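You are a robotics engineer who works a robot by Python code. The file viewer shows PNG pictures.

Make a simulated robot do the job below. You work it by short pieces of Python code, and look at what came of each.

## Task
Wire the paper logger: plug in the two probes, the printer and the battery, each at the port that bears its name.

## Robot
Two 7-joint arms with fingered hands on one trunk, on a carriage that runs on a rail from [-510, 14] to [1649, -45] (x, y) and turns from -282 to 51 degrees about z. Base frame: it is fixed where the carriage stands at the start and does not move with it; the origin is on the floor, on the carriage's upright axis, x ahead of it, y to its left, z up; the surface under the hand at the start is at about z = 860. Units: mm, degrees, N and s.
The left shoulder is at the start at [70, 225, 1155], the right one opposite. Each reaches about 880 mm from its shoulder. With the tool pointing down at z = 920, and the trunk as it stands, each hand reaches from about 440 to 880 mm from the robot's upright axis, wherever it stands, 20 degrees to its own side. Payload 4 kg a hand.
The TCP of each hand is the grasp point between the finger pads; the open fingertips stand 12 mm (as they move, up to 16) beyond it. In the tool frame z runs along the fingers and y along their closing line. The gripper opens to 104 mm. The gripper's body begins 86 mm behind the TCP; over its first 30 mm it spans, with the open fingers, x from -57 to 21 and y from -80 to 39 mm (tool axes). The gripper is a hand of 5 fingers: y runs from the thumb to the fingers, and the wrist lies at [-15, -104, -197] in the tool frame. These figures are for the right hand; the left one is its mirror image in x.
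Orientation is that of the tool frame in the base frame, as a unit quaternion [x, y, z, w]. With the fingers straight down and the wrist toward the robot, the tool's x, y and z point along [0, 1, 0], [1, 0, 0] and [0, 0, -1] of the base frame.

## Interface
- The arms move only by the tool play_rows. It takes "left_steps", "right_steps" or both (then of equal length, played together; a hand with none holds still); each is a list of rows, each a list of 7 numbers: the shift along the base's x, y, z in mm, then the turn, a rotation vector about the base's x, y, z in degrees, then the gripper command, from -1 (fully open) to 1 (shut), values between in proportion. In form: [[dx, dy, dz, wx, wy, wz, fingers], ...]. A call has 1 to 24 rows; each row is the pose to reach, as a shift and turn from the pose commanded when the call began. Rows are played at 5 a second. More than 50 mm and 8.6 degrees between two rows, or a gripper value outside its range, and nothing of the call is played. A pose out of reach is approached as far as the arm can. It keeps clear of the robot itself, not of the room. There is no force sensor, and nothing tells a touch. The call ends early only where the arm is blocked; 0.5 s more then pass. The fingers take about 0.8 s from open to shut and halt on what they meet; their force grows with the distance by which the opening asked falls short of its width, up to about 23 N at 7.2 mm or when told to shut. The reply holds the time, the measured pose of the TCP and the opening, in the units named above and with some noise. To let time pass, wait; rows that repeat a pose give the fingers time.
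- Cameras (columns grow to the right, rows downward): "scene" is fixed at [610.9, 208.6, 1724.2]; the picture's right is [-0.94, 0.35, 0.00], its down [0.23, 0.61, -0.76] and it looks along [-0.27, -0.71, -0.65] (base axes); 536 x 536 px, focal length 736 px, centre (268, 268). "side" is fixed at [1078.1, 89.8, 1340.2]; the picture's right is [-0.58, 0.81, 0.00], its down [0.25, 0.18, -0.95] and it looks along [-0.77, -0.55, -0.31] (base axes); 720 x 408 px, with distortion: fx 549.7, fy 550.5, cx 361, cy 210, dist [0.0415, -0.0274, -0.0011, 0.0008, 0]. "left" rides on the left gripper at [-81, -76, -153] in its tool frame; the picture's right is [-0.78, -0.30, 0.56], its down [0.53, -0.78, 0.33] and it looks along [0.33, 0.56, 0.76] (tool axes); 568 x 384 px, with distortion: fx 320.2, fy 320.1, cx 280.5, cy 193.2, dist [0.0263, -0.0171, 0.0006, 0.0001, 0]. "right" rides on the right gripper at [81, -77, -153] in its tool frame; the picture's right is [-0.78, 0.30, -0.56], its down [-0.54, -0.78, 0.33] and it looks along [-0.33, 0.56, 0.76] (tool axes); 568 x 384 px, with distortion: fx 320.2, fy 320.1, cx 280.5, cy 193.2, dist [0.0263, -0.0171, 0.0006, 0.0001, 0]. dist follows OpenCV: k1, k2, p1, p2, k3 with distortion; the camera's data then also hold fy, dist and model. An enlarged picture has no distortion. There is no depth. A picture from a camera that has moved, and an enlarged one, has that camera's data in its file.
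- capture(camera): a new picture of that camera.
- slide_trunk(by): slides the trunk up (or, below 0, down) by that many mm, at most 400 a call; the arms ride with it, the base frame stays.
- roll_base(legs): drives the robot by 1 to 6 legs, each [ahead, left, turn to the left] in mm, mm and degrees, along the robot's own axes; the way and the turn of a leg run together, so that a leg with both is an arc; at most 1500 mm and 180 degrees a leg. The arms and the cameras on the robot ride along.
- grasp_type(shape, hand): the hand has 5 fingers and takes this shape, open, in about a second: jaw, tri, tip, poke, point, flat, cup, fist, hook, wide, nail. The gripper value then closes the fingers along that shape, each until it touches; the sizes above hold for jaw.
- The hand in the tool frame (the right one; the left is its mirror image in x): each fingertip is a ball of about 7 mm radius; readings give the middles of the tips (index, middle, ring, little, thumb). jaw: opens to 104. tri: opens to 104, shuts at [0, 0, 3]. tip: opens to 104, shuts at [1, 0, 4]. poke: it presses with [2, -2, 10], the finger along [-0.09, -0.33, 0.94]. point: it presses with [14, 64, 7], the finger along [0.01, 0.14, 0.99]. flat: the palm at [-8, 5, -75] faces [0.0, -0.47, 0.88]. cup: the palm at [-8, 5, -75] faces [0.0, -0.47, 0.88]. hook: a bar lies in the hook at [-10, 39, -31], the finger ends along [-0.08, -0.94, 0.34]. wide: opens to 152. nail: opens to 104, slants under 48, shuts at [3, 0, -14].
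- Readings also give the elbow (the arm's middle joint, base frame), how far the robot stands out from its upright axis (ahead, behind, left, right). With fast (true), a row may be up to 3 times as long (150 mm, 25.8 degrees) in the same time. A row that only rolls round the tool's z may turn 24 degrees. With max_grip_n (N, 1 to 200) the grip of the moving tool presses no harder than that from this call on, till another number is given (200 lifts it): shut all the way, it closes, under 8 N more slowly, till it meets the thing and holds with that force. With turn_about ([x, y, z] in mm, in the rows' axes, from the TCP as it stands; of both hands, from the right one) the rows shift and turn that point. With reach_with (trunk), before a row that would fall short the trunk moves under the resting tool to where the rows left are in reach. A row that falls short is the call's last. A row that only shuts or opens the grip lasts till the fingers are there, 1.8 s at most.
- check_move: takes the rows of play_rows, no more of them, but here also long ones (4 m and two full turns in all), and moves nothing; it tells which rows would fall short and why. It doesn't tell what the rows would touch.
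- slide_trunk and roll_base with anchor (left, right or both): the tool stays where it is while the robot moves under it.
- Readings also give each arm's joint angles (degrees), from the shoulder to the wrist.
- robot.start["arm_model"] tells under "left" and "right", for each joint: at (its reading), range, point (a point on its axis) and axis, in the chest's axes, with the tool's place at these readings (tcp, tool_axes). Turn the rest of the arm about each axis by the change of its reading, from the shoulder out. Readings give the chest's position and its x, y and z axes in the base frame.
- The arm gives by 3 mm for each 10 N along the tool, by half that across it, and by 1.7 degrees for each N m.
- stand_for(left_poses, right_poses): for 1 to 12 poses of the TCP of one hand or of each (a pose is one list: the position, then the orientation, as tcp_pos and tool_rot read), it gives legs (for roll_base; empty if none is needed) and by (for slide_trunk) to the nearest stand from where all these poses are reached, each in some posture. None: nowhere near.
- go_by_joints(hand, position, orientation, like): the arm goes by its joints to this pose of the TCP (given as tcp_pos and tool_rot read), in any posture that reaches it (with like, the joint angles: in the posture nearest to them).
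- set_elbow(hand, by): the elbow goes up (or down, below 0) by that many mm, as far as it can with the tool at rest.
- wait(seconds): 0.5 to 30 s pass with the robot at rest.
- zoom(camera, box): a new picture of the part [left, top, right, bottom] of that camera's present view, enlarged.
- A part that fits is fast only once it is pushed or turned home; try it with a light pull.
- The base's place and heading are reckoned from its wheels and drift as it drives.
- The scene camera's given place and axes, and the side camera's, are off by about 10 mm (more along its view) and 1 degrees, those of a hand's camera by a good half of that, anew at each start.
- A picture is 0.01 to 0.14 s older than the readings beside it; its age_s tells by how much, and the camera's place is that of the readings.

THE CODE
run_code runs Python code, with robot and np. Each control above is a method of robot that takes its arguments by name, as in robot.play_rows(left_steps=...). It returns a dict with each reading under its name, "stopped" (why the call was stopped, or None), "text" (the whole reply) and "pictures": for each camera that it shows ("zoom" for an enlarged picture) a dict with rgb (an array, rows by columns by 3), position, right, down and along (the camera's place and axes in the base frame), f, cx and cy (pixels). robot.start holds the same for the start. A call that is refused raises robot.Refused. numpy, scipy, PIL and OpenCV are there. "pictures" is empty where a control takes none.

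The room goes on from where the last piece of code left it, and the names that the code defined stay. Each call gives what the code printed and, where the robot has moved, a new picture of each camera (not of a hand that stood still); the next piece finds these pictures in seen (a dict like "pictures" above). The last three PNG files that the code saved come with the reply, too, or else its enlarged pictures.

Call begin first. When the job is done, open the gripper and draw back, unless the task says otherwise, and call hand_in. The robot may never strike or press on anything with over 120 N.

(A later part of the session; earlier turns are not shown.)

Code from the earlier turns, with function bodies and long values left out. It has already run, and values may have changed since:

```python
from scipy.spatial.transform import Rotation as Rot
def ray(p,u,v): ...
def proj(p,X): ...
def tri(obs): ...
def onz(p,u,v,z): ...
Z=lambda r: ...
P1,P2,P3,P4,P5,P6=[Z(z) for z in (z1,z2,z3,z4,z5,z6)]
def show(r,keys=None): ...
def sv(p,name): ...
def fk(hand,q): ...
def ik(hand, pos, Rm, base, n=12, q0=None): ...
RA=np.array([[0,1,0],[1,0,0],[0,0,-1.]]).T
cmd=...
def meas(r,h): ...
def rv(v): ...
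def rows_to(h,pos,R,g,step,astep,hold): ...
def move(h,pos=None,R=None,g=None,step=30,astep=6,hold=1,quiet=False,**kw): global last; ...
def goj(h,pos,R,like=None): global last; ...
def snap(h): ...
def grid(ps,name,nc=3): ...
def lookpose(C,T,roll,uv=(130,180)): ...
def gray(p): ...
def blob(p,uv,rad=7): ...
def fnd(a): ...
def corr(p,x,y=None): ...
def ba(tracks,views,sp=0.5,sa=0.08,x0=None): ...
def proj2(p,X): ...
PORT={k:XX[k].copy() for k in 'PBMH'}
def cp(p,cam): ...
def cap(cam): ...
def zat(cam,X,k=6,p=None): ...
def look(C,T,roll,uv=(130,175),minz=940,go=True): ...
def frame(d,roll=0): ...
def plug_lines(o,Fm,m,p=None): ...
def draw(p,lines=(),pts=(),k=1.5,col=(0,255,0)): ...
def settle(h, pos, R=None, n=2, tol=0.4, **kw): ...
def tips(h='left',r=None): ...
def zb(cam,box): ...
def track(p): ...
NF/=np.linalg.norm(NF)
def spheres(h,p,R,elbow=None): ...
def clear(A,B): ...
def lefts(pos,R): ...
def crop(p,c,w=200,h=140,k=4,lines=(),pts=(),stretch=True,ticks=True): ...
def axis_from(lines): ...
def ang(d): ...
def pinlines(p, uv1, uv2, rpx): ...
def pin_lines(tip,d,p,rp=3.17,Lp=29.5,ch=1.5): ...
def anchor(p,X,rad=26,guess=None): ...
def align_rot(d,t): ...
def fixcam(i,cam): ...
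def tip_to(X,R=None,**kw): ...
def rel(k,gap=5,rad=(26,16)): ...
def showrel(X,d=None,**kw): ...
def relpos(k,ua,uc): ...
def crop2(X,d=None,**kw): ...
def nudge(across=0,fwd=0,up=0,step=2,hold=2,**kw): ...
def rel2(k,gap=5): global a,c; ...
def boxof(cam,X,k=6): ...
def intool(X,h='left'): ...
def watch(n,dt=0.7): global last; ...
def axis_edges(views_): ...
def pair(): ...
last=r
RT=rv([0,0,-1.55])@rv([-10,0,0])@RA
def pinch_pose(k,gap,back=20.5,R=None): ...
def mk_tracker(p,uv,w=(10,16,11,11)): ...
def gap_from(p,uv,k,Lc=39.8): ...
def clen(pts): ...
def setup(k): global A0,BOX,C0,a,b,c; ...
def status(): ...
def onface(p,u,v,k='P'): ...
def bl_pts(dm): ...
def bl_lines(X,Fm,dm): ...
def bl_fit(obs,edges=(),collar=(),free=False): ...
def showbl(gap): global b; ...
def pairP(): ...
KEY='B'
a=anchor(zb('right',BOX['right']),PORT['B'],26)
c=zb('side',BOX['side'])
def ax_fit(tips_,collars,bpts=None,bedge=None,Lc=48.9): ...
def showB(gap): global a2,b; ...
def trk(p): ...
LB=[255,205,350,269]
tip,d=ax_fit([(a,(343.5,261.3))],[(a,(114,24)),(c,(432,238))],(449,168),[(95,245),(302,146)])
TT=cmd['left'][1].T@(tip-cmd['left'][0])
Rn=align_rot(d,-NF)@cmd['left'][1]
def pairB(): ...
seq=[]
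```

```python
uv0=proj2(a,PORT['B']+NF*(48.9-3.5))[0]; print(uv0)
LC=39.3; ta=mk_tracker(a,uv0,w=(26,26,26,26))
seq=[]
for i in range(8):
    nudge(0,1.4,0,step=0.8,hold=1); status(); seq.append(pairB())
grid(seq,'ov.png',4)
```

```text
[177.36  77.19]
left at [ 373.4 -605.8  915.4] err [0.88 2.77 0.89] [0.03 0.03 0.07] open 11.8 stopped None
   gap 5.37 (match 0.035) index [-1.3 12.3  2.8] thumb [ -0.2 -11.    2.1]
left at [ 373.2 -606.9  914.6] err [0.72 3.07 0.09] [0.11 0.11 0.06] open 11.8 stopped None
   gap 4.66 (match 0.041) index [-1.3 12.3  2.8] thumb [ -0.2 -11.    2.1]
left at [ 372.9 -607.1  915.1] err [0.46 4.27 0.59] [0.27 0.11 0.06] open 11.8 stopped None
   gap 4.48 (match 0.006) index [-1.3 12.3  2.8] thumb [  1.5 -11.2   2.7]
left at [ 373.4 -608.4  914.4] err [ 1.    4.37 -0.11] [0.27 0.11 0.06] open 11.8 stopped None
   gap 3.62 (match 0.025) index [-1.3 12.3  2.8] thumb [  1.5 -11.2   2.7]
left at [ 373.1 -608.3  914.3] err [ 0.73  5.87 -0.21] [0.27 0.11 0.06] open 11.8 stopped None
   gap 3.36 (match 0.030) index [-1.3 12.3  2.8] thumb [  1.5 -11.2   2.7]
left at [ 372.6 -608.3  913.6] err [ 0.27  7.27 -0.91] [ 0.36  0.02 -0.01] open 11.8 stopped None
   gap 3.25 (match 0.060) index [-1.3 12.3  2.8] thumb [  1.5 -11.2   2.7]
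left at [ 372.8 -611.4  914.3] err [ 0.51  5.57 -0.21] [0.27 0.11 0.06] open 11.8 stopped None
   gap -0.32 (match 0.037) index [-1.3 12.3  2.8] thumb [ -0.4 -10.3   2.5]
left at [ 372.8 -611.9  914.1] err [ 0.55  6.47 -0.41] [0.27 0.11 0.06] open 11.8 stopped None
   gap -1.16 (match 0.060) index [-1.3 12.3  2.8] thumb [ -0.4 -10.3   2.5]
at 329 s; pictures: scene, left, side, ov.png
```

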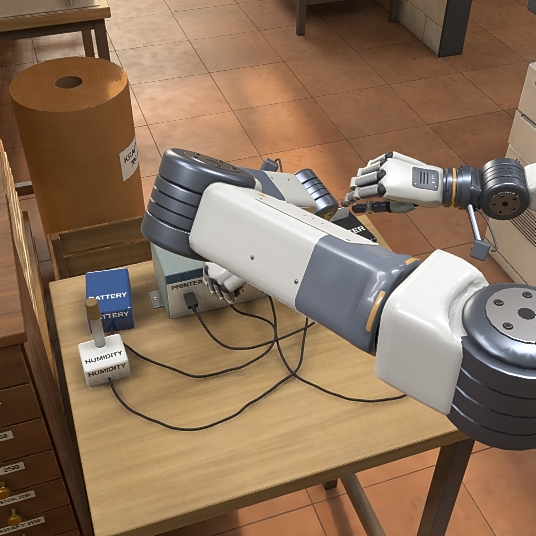

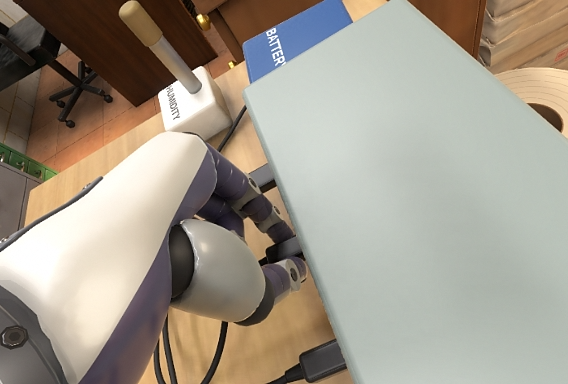

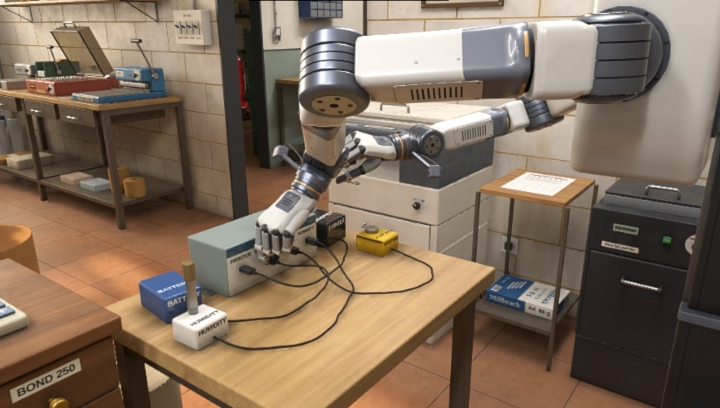

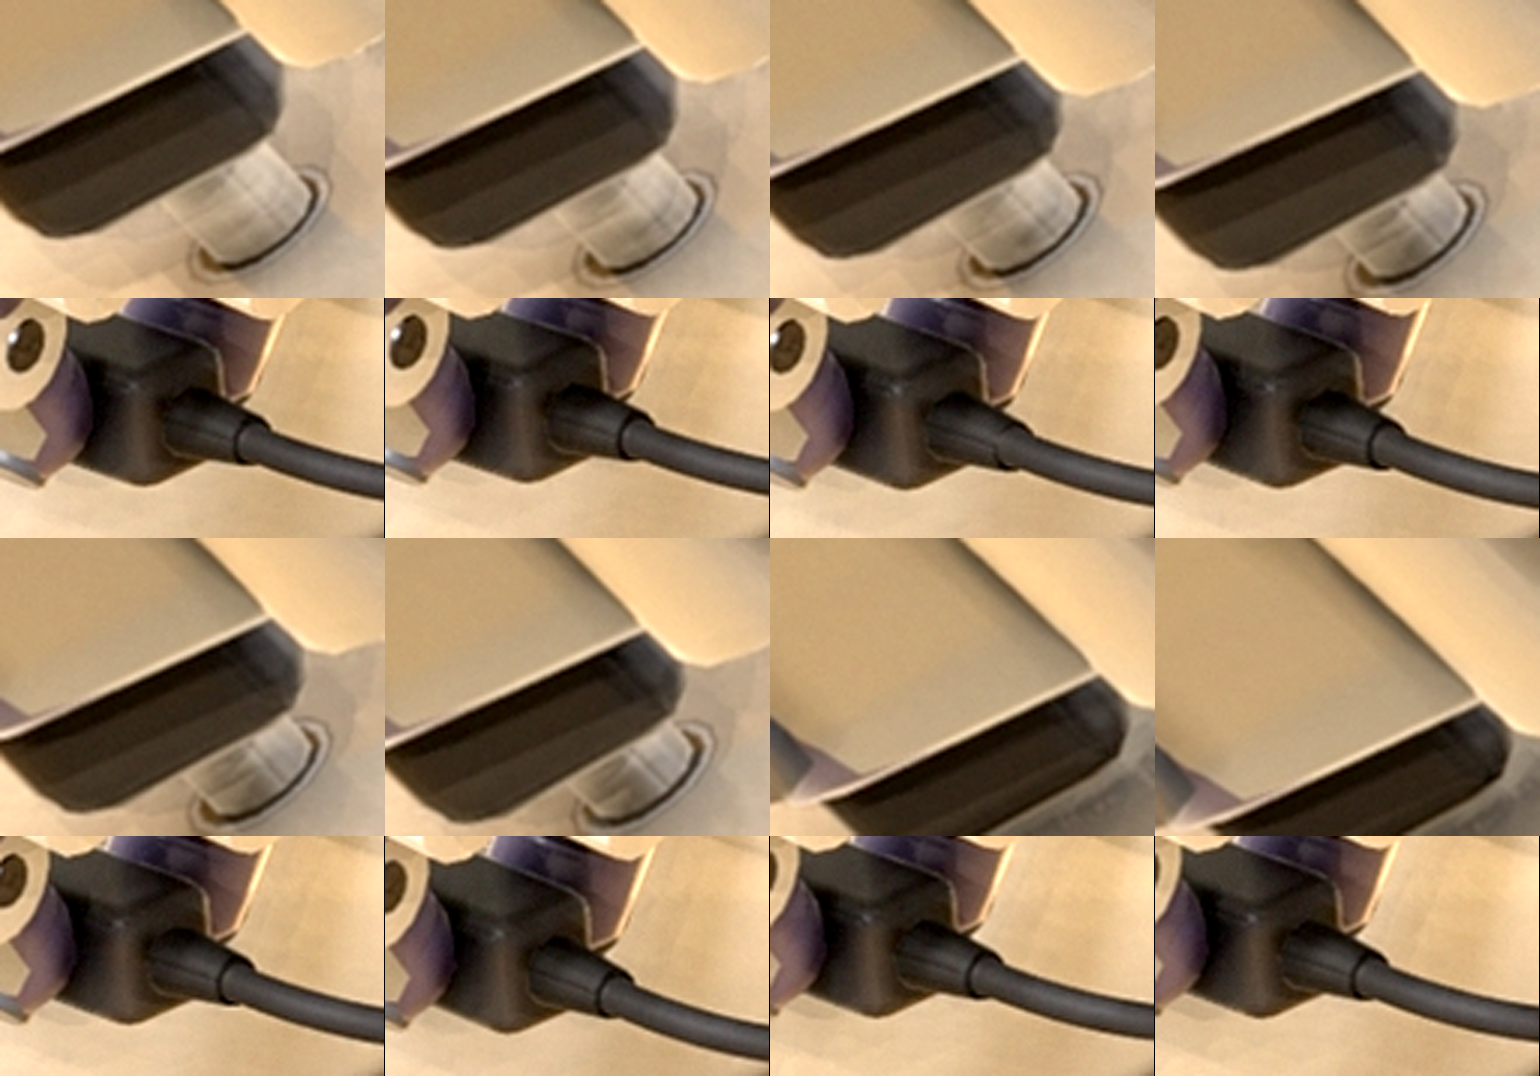

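```python
seq=[]
for i in range(2):
    nudge(0,1.4,0,step=0.8,hold=1); status(); seq.append(pairB())
nudge(0,-9.8,0,step=2,hold=1); status(); seq.append(pairB())
nudge(0,-2.3,0,step=1,hold=1); status(); seq.append(pairB())
nudge(0,2.3,0,step=1.5,hold=1); status()
move('left',g=0.45,hold=3)
nudge(0,-6,30,step=8,hold=0,quiet=True)
move('left',PORT['B']+NF*70+[0,0,75],RT,step=15,hold=1); status()
bB=zat('left',PORT['B']+NF*12,5)
grid(seq,'seq.png',4)
grid([a,c,bB],'ov.png',2)
```

```text
left at [ 373.3 -611.9  915.8] err [1.09 7.87 1.29] [0.35 0.03 0.07] open 11.8 stopped None
   gap -1.39 (match 0.050) index [-1.3 12.3  2.8] thumb [ -0.4 -10.3   2.5]
left at [ 373.2 -611.9  915.8] err [1.02 9.27 1.29] [0.35 0.03 0.07] open 11.8 stopped None
   gap -1.39 (match 0.040) index [-1.3 12.3  2.8] thumb [ -0.4 -10.3   2.5]
left at [ 372.9 -611.5  913.7] err [ 0.46 -0.13 -0.81] [-0.13  0.18 -0.1 ] open 11.9 stopped None
   gap -0.32 (match 0.069) index [-0.4 10.9  2.7] thumb [ -1.9 -11.    2. ]
left at [ 373.2 -611.2  913.8] err [ 0.7  -2.13 -0.71] [-0.13  0.18 -0.1 ] open 11.8 stopped None
   gap 0.04 (match 0.066) index [-0.4 10.9  2.7] thumb [ -1.9 -11.    2. ]
left at [ 373.3 -611.6  913.8] err [ 0.86 -0.23 -0.71] [ 0.03  0.18 -0.1 ] open 11.8 stopped None
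   gap -0.28 (match 0.078) index [-0.4 10.9  2.7] thumb [ -1.9 -11.    2. ]
left at [ 372.9 -612.2  914.6] err [ 0.46 -0.83  0.09] [-0.05  0.1  -0.1 ] open 31.2 stopped None
left at [ 374.2 -559.7  985. ] err [-0.22 -0.86  0.65] [-0.14  0.13  0.24] open 31.2 stopped None
   gap -0.08 (match 0.196) index [-0.2 21.1  3.3] thumb [ -0.1 -22.3   3.1]
at 338 s; pictures: scene, left, side, seq.png, ov.png
```

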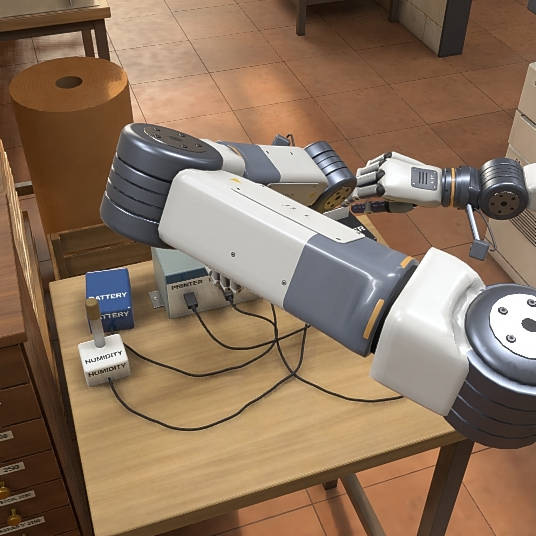

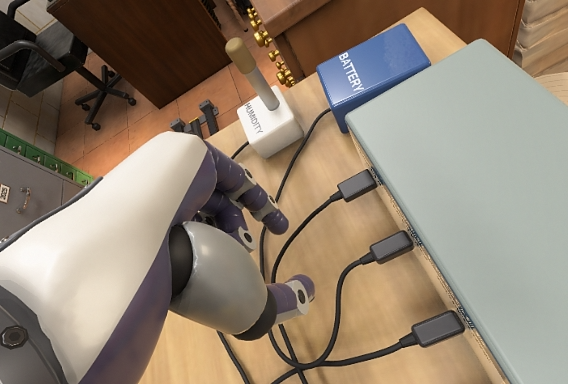

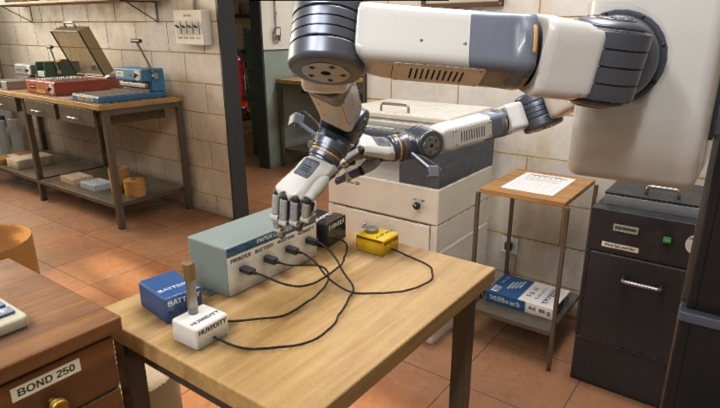

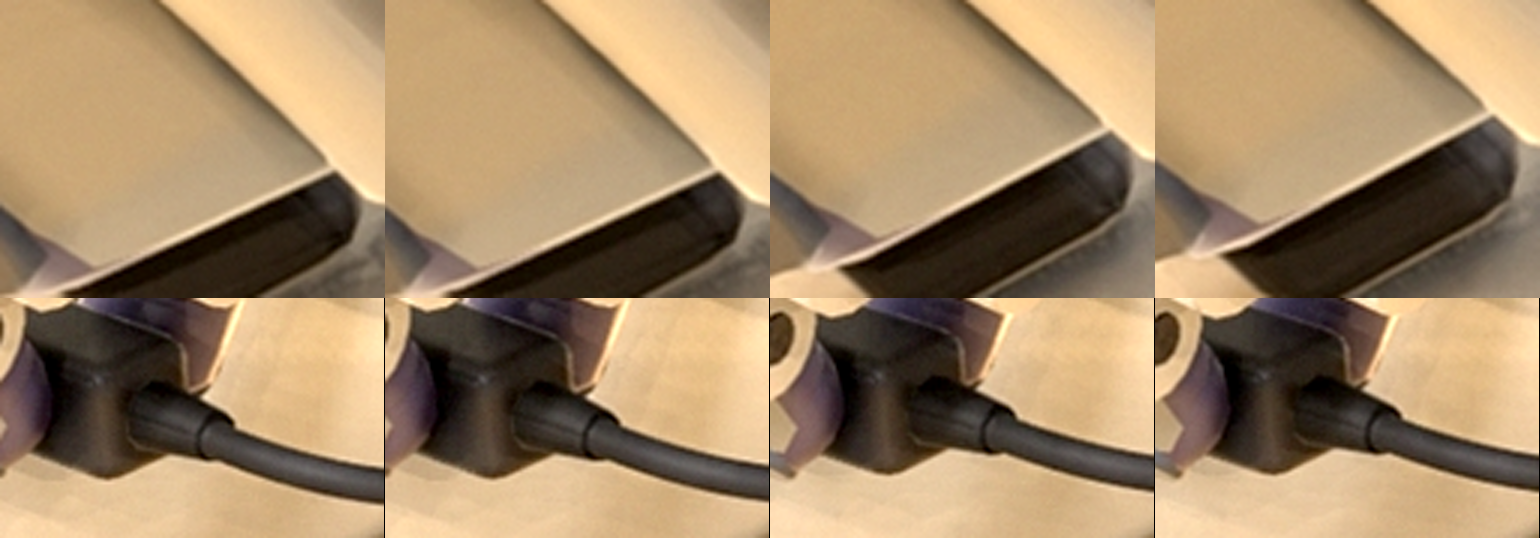

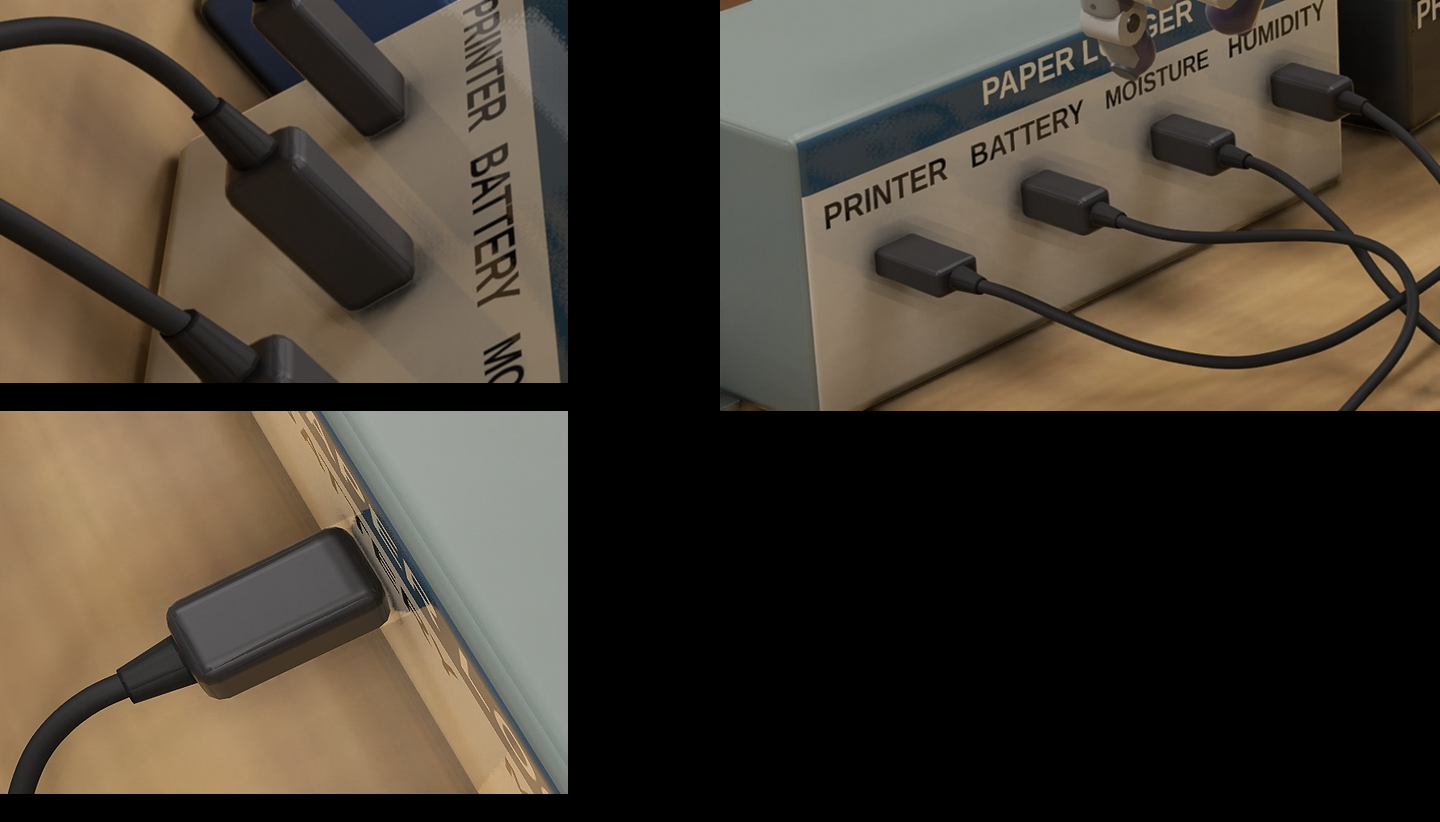

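```python
move('right',cmd['right'][0]+[-190,90,110],step=25,hold=0,quiet=True)
move('right',g=-1.0,hold=2)
move('left',[370,-560,1030],RT,step=20,hold=2)
tops=[zat('left',PORT[k]+NF*10,6) for k in 'PBMH']
move('left',[250,-470,1130],RA,g=-1.0,step=25,hold=2)
r=robot.slide_trunk(by=60); last=r
r=robot.wait(seconds=4); last=r
s1=zb('side',[160,190,480,390]); s2=zb('scene',[50,200,450,480])
grid(tops,'tops.png',2)
grid([P4,s1],'cmp.png',2); sv(s2,'sc.png')
for k,v in {'P':(0,),'B':(0,),'M':(0,),'H':(0,)}.items(): pass
show(r,['tcp_pos','opening','stopped'])
```

```text
right at [ -26.4 -523.  1138.1] err [-0.51  0.21 -1.37] [0.01 0.01 0.23] open 97.6 stopped None
left at [ 371.1 -561.6 1030.7] err [ 1.1 -1.6  0.7] [-0.14  0.13  0.24] open 31.2 stopped None
left at [ 251.7 -468.  1130.1] err [1.7 2.  0.1] [ 0.   -0.   -0.16] open 96.9 stopped None
stopped None
left_tcp_pos [251.2, -466.5, 1189.8]
left_opening 96.9
right_tcp_pos [-26.5, -524.0, 1198.1]
right_opening 97.6
at 362 s; pictures: scene, right, left, side, tops.png, cmp.png, sc.png
```

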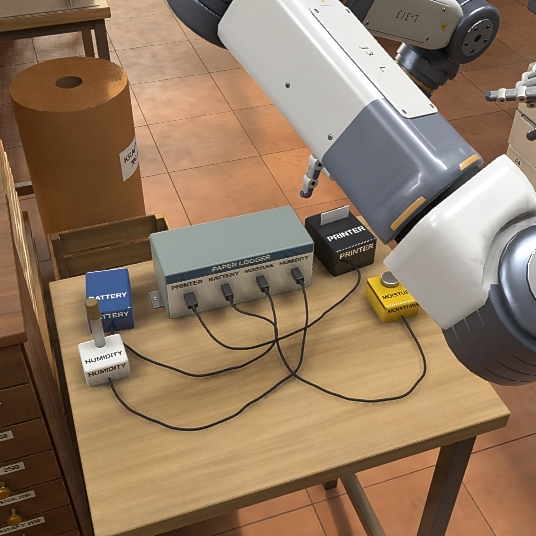

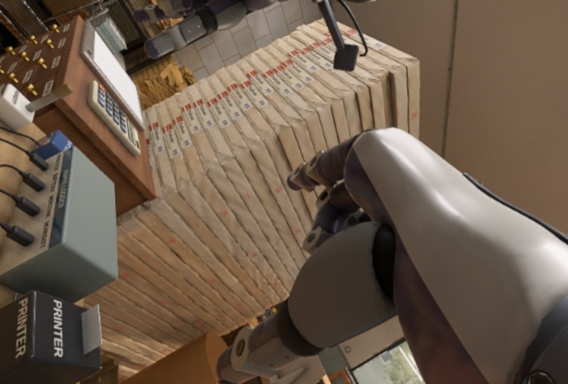

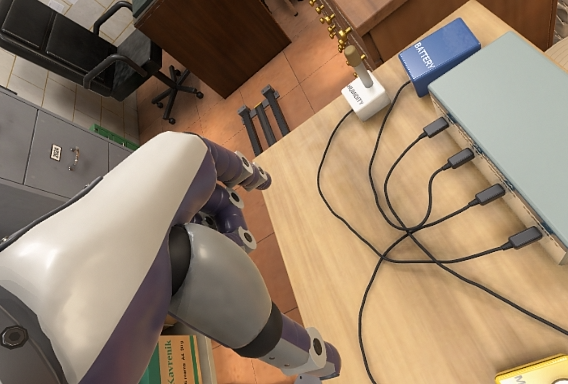

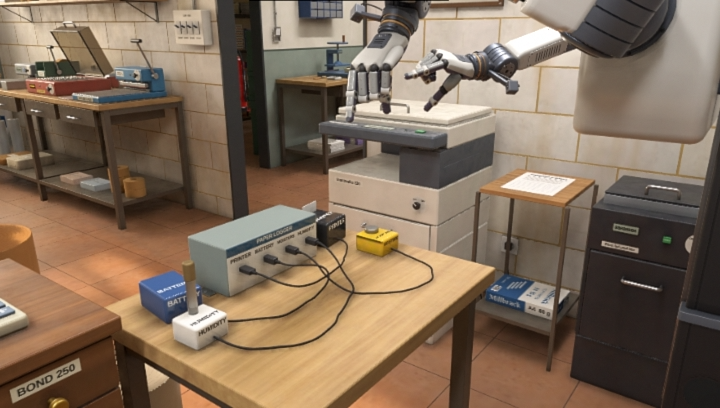

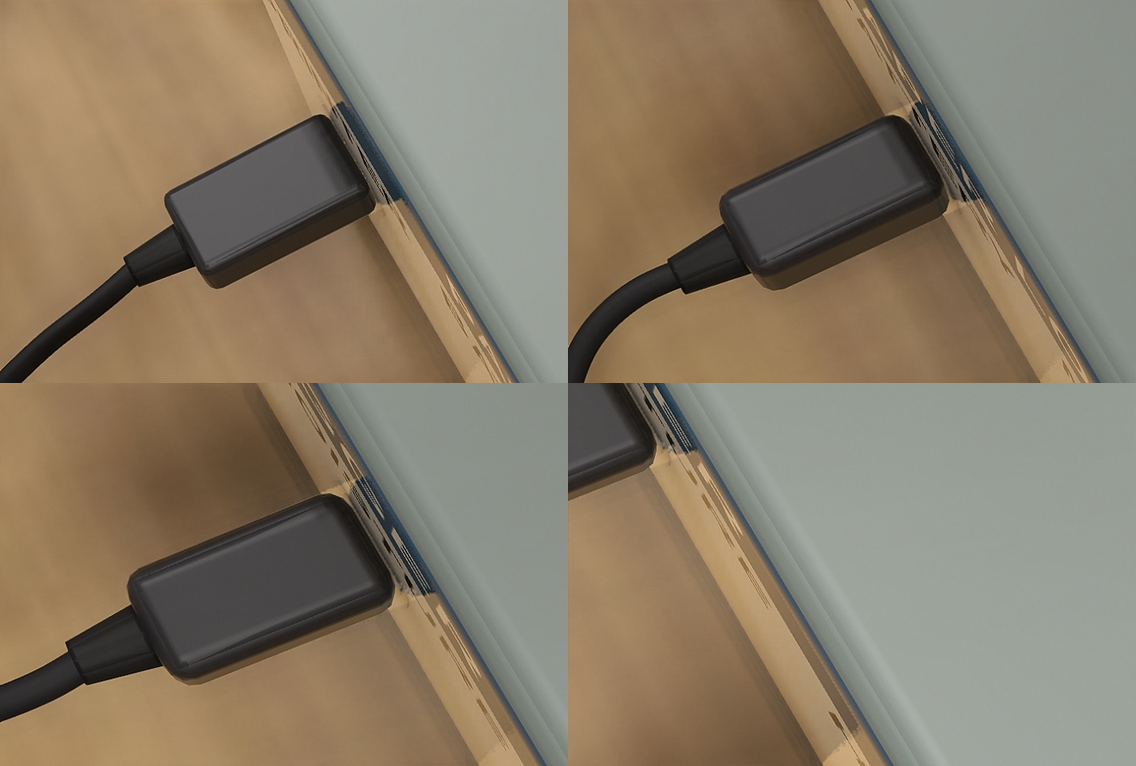

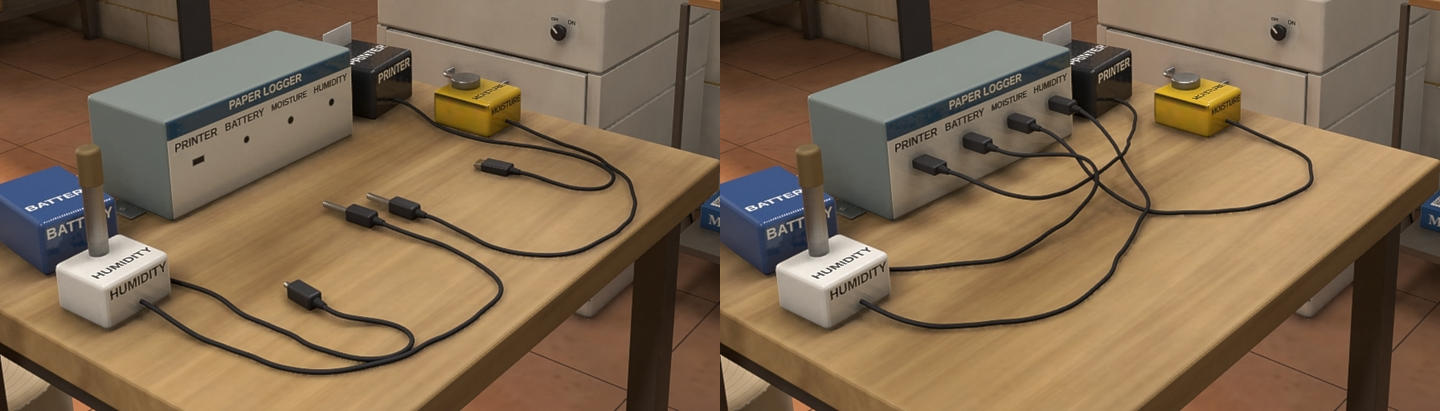

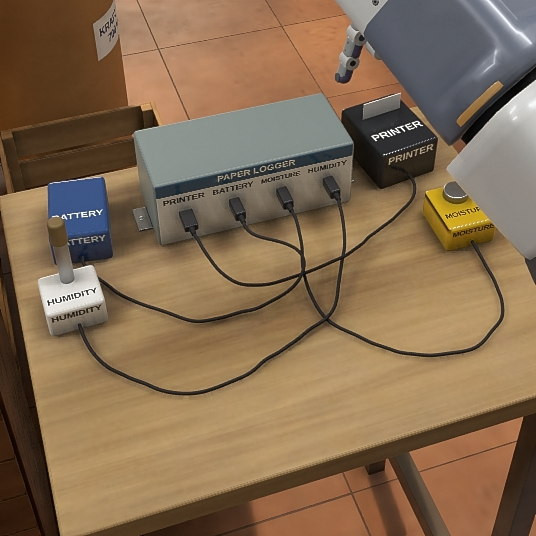

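```python
grid([zat('left',PORT['H']+NF*10,6),zat('left',(PORT['M']+PORT['B'])/2+NF*15,2.2),zat('side',(PORT['M']+PORT['B'])/2+NF*15,5)],'fin.png',2)
```

```text
at 366 s; pictures: fin.png
```

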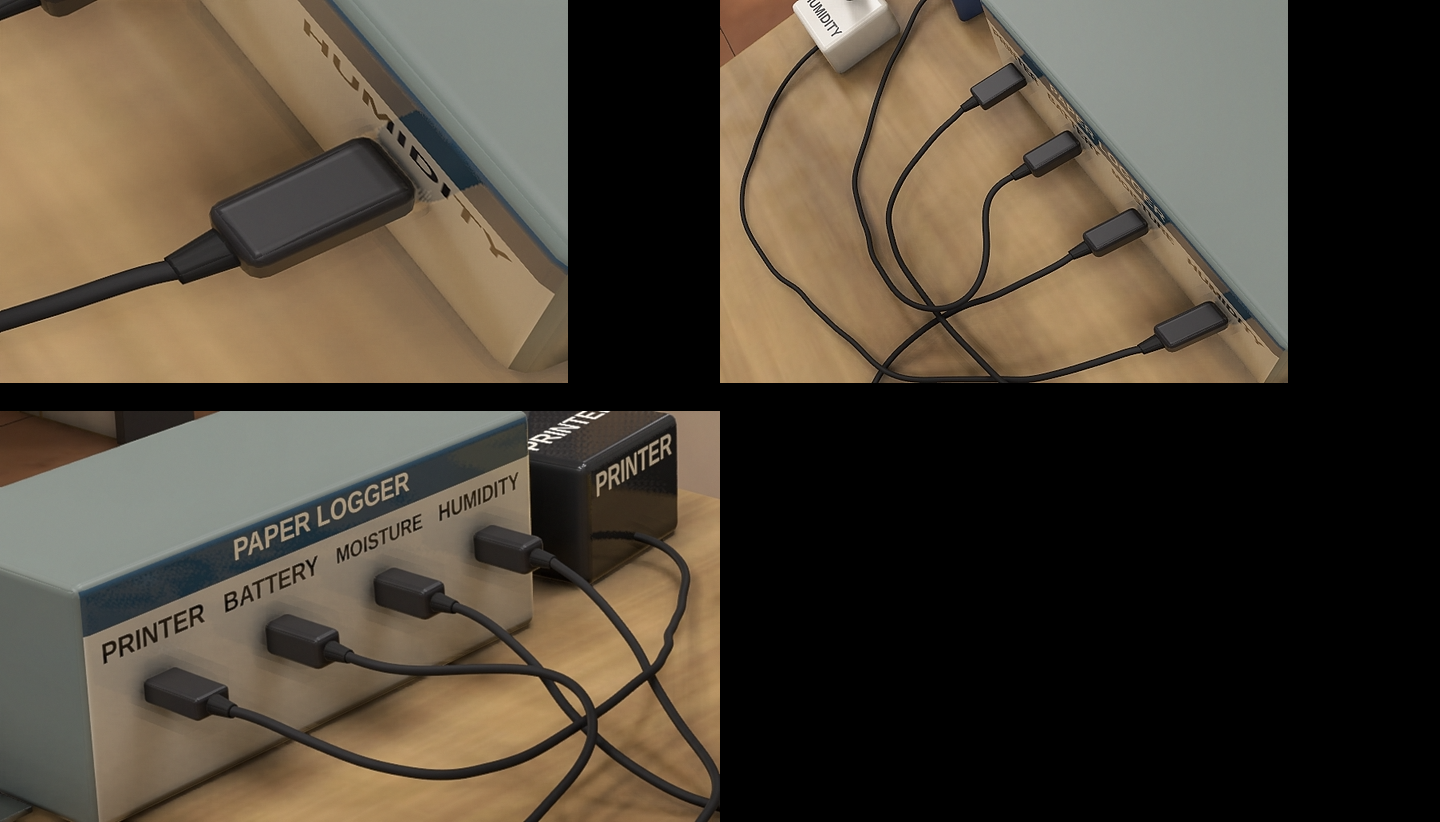

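Request:
hand_in()

```text
Handed in.
```

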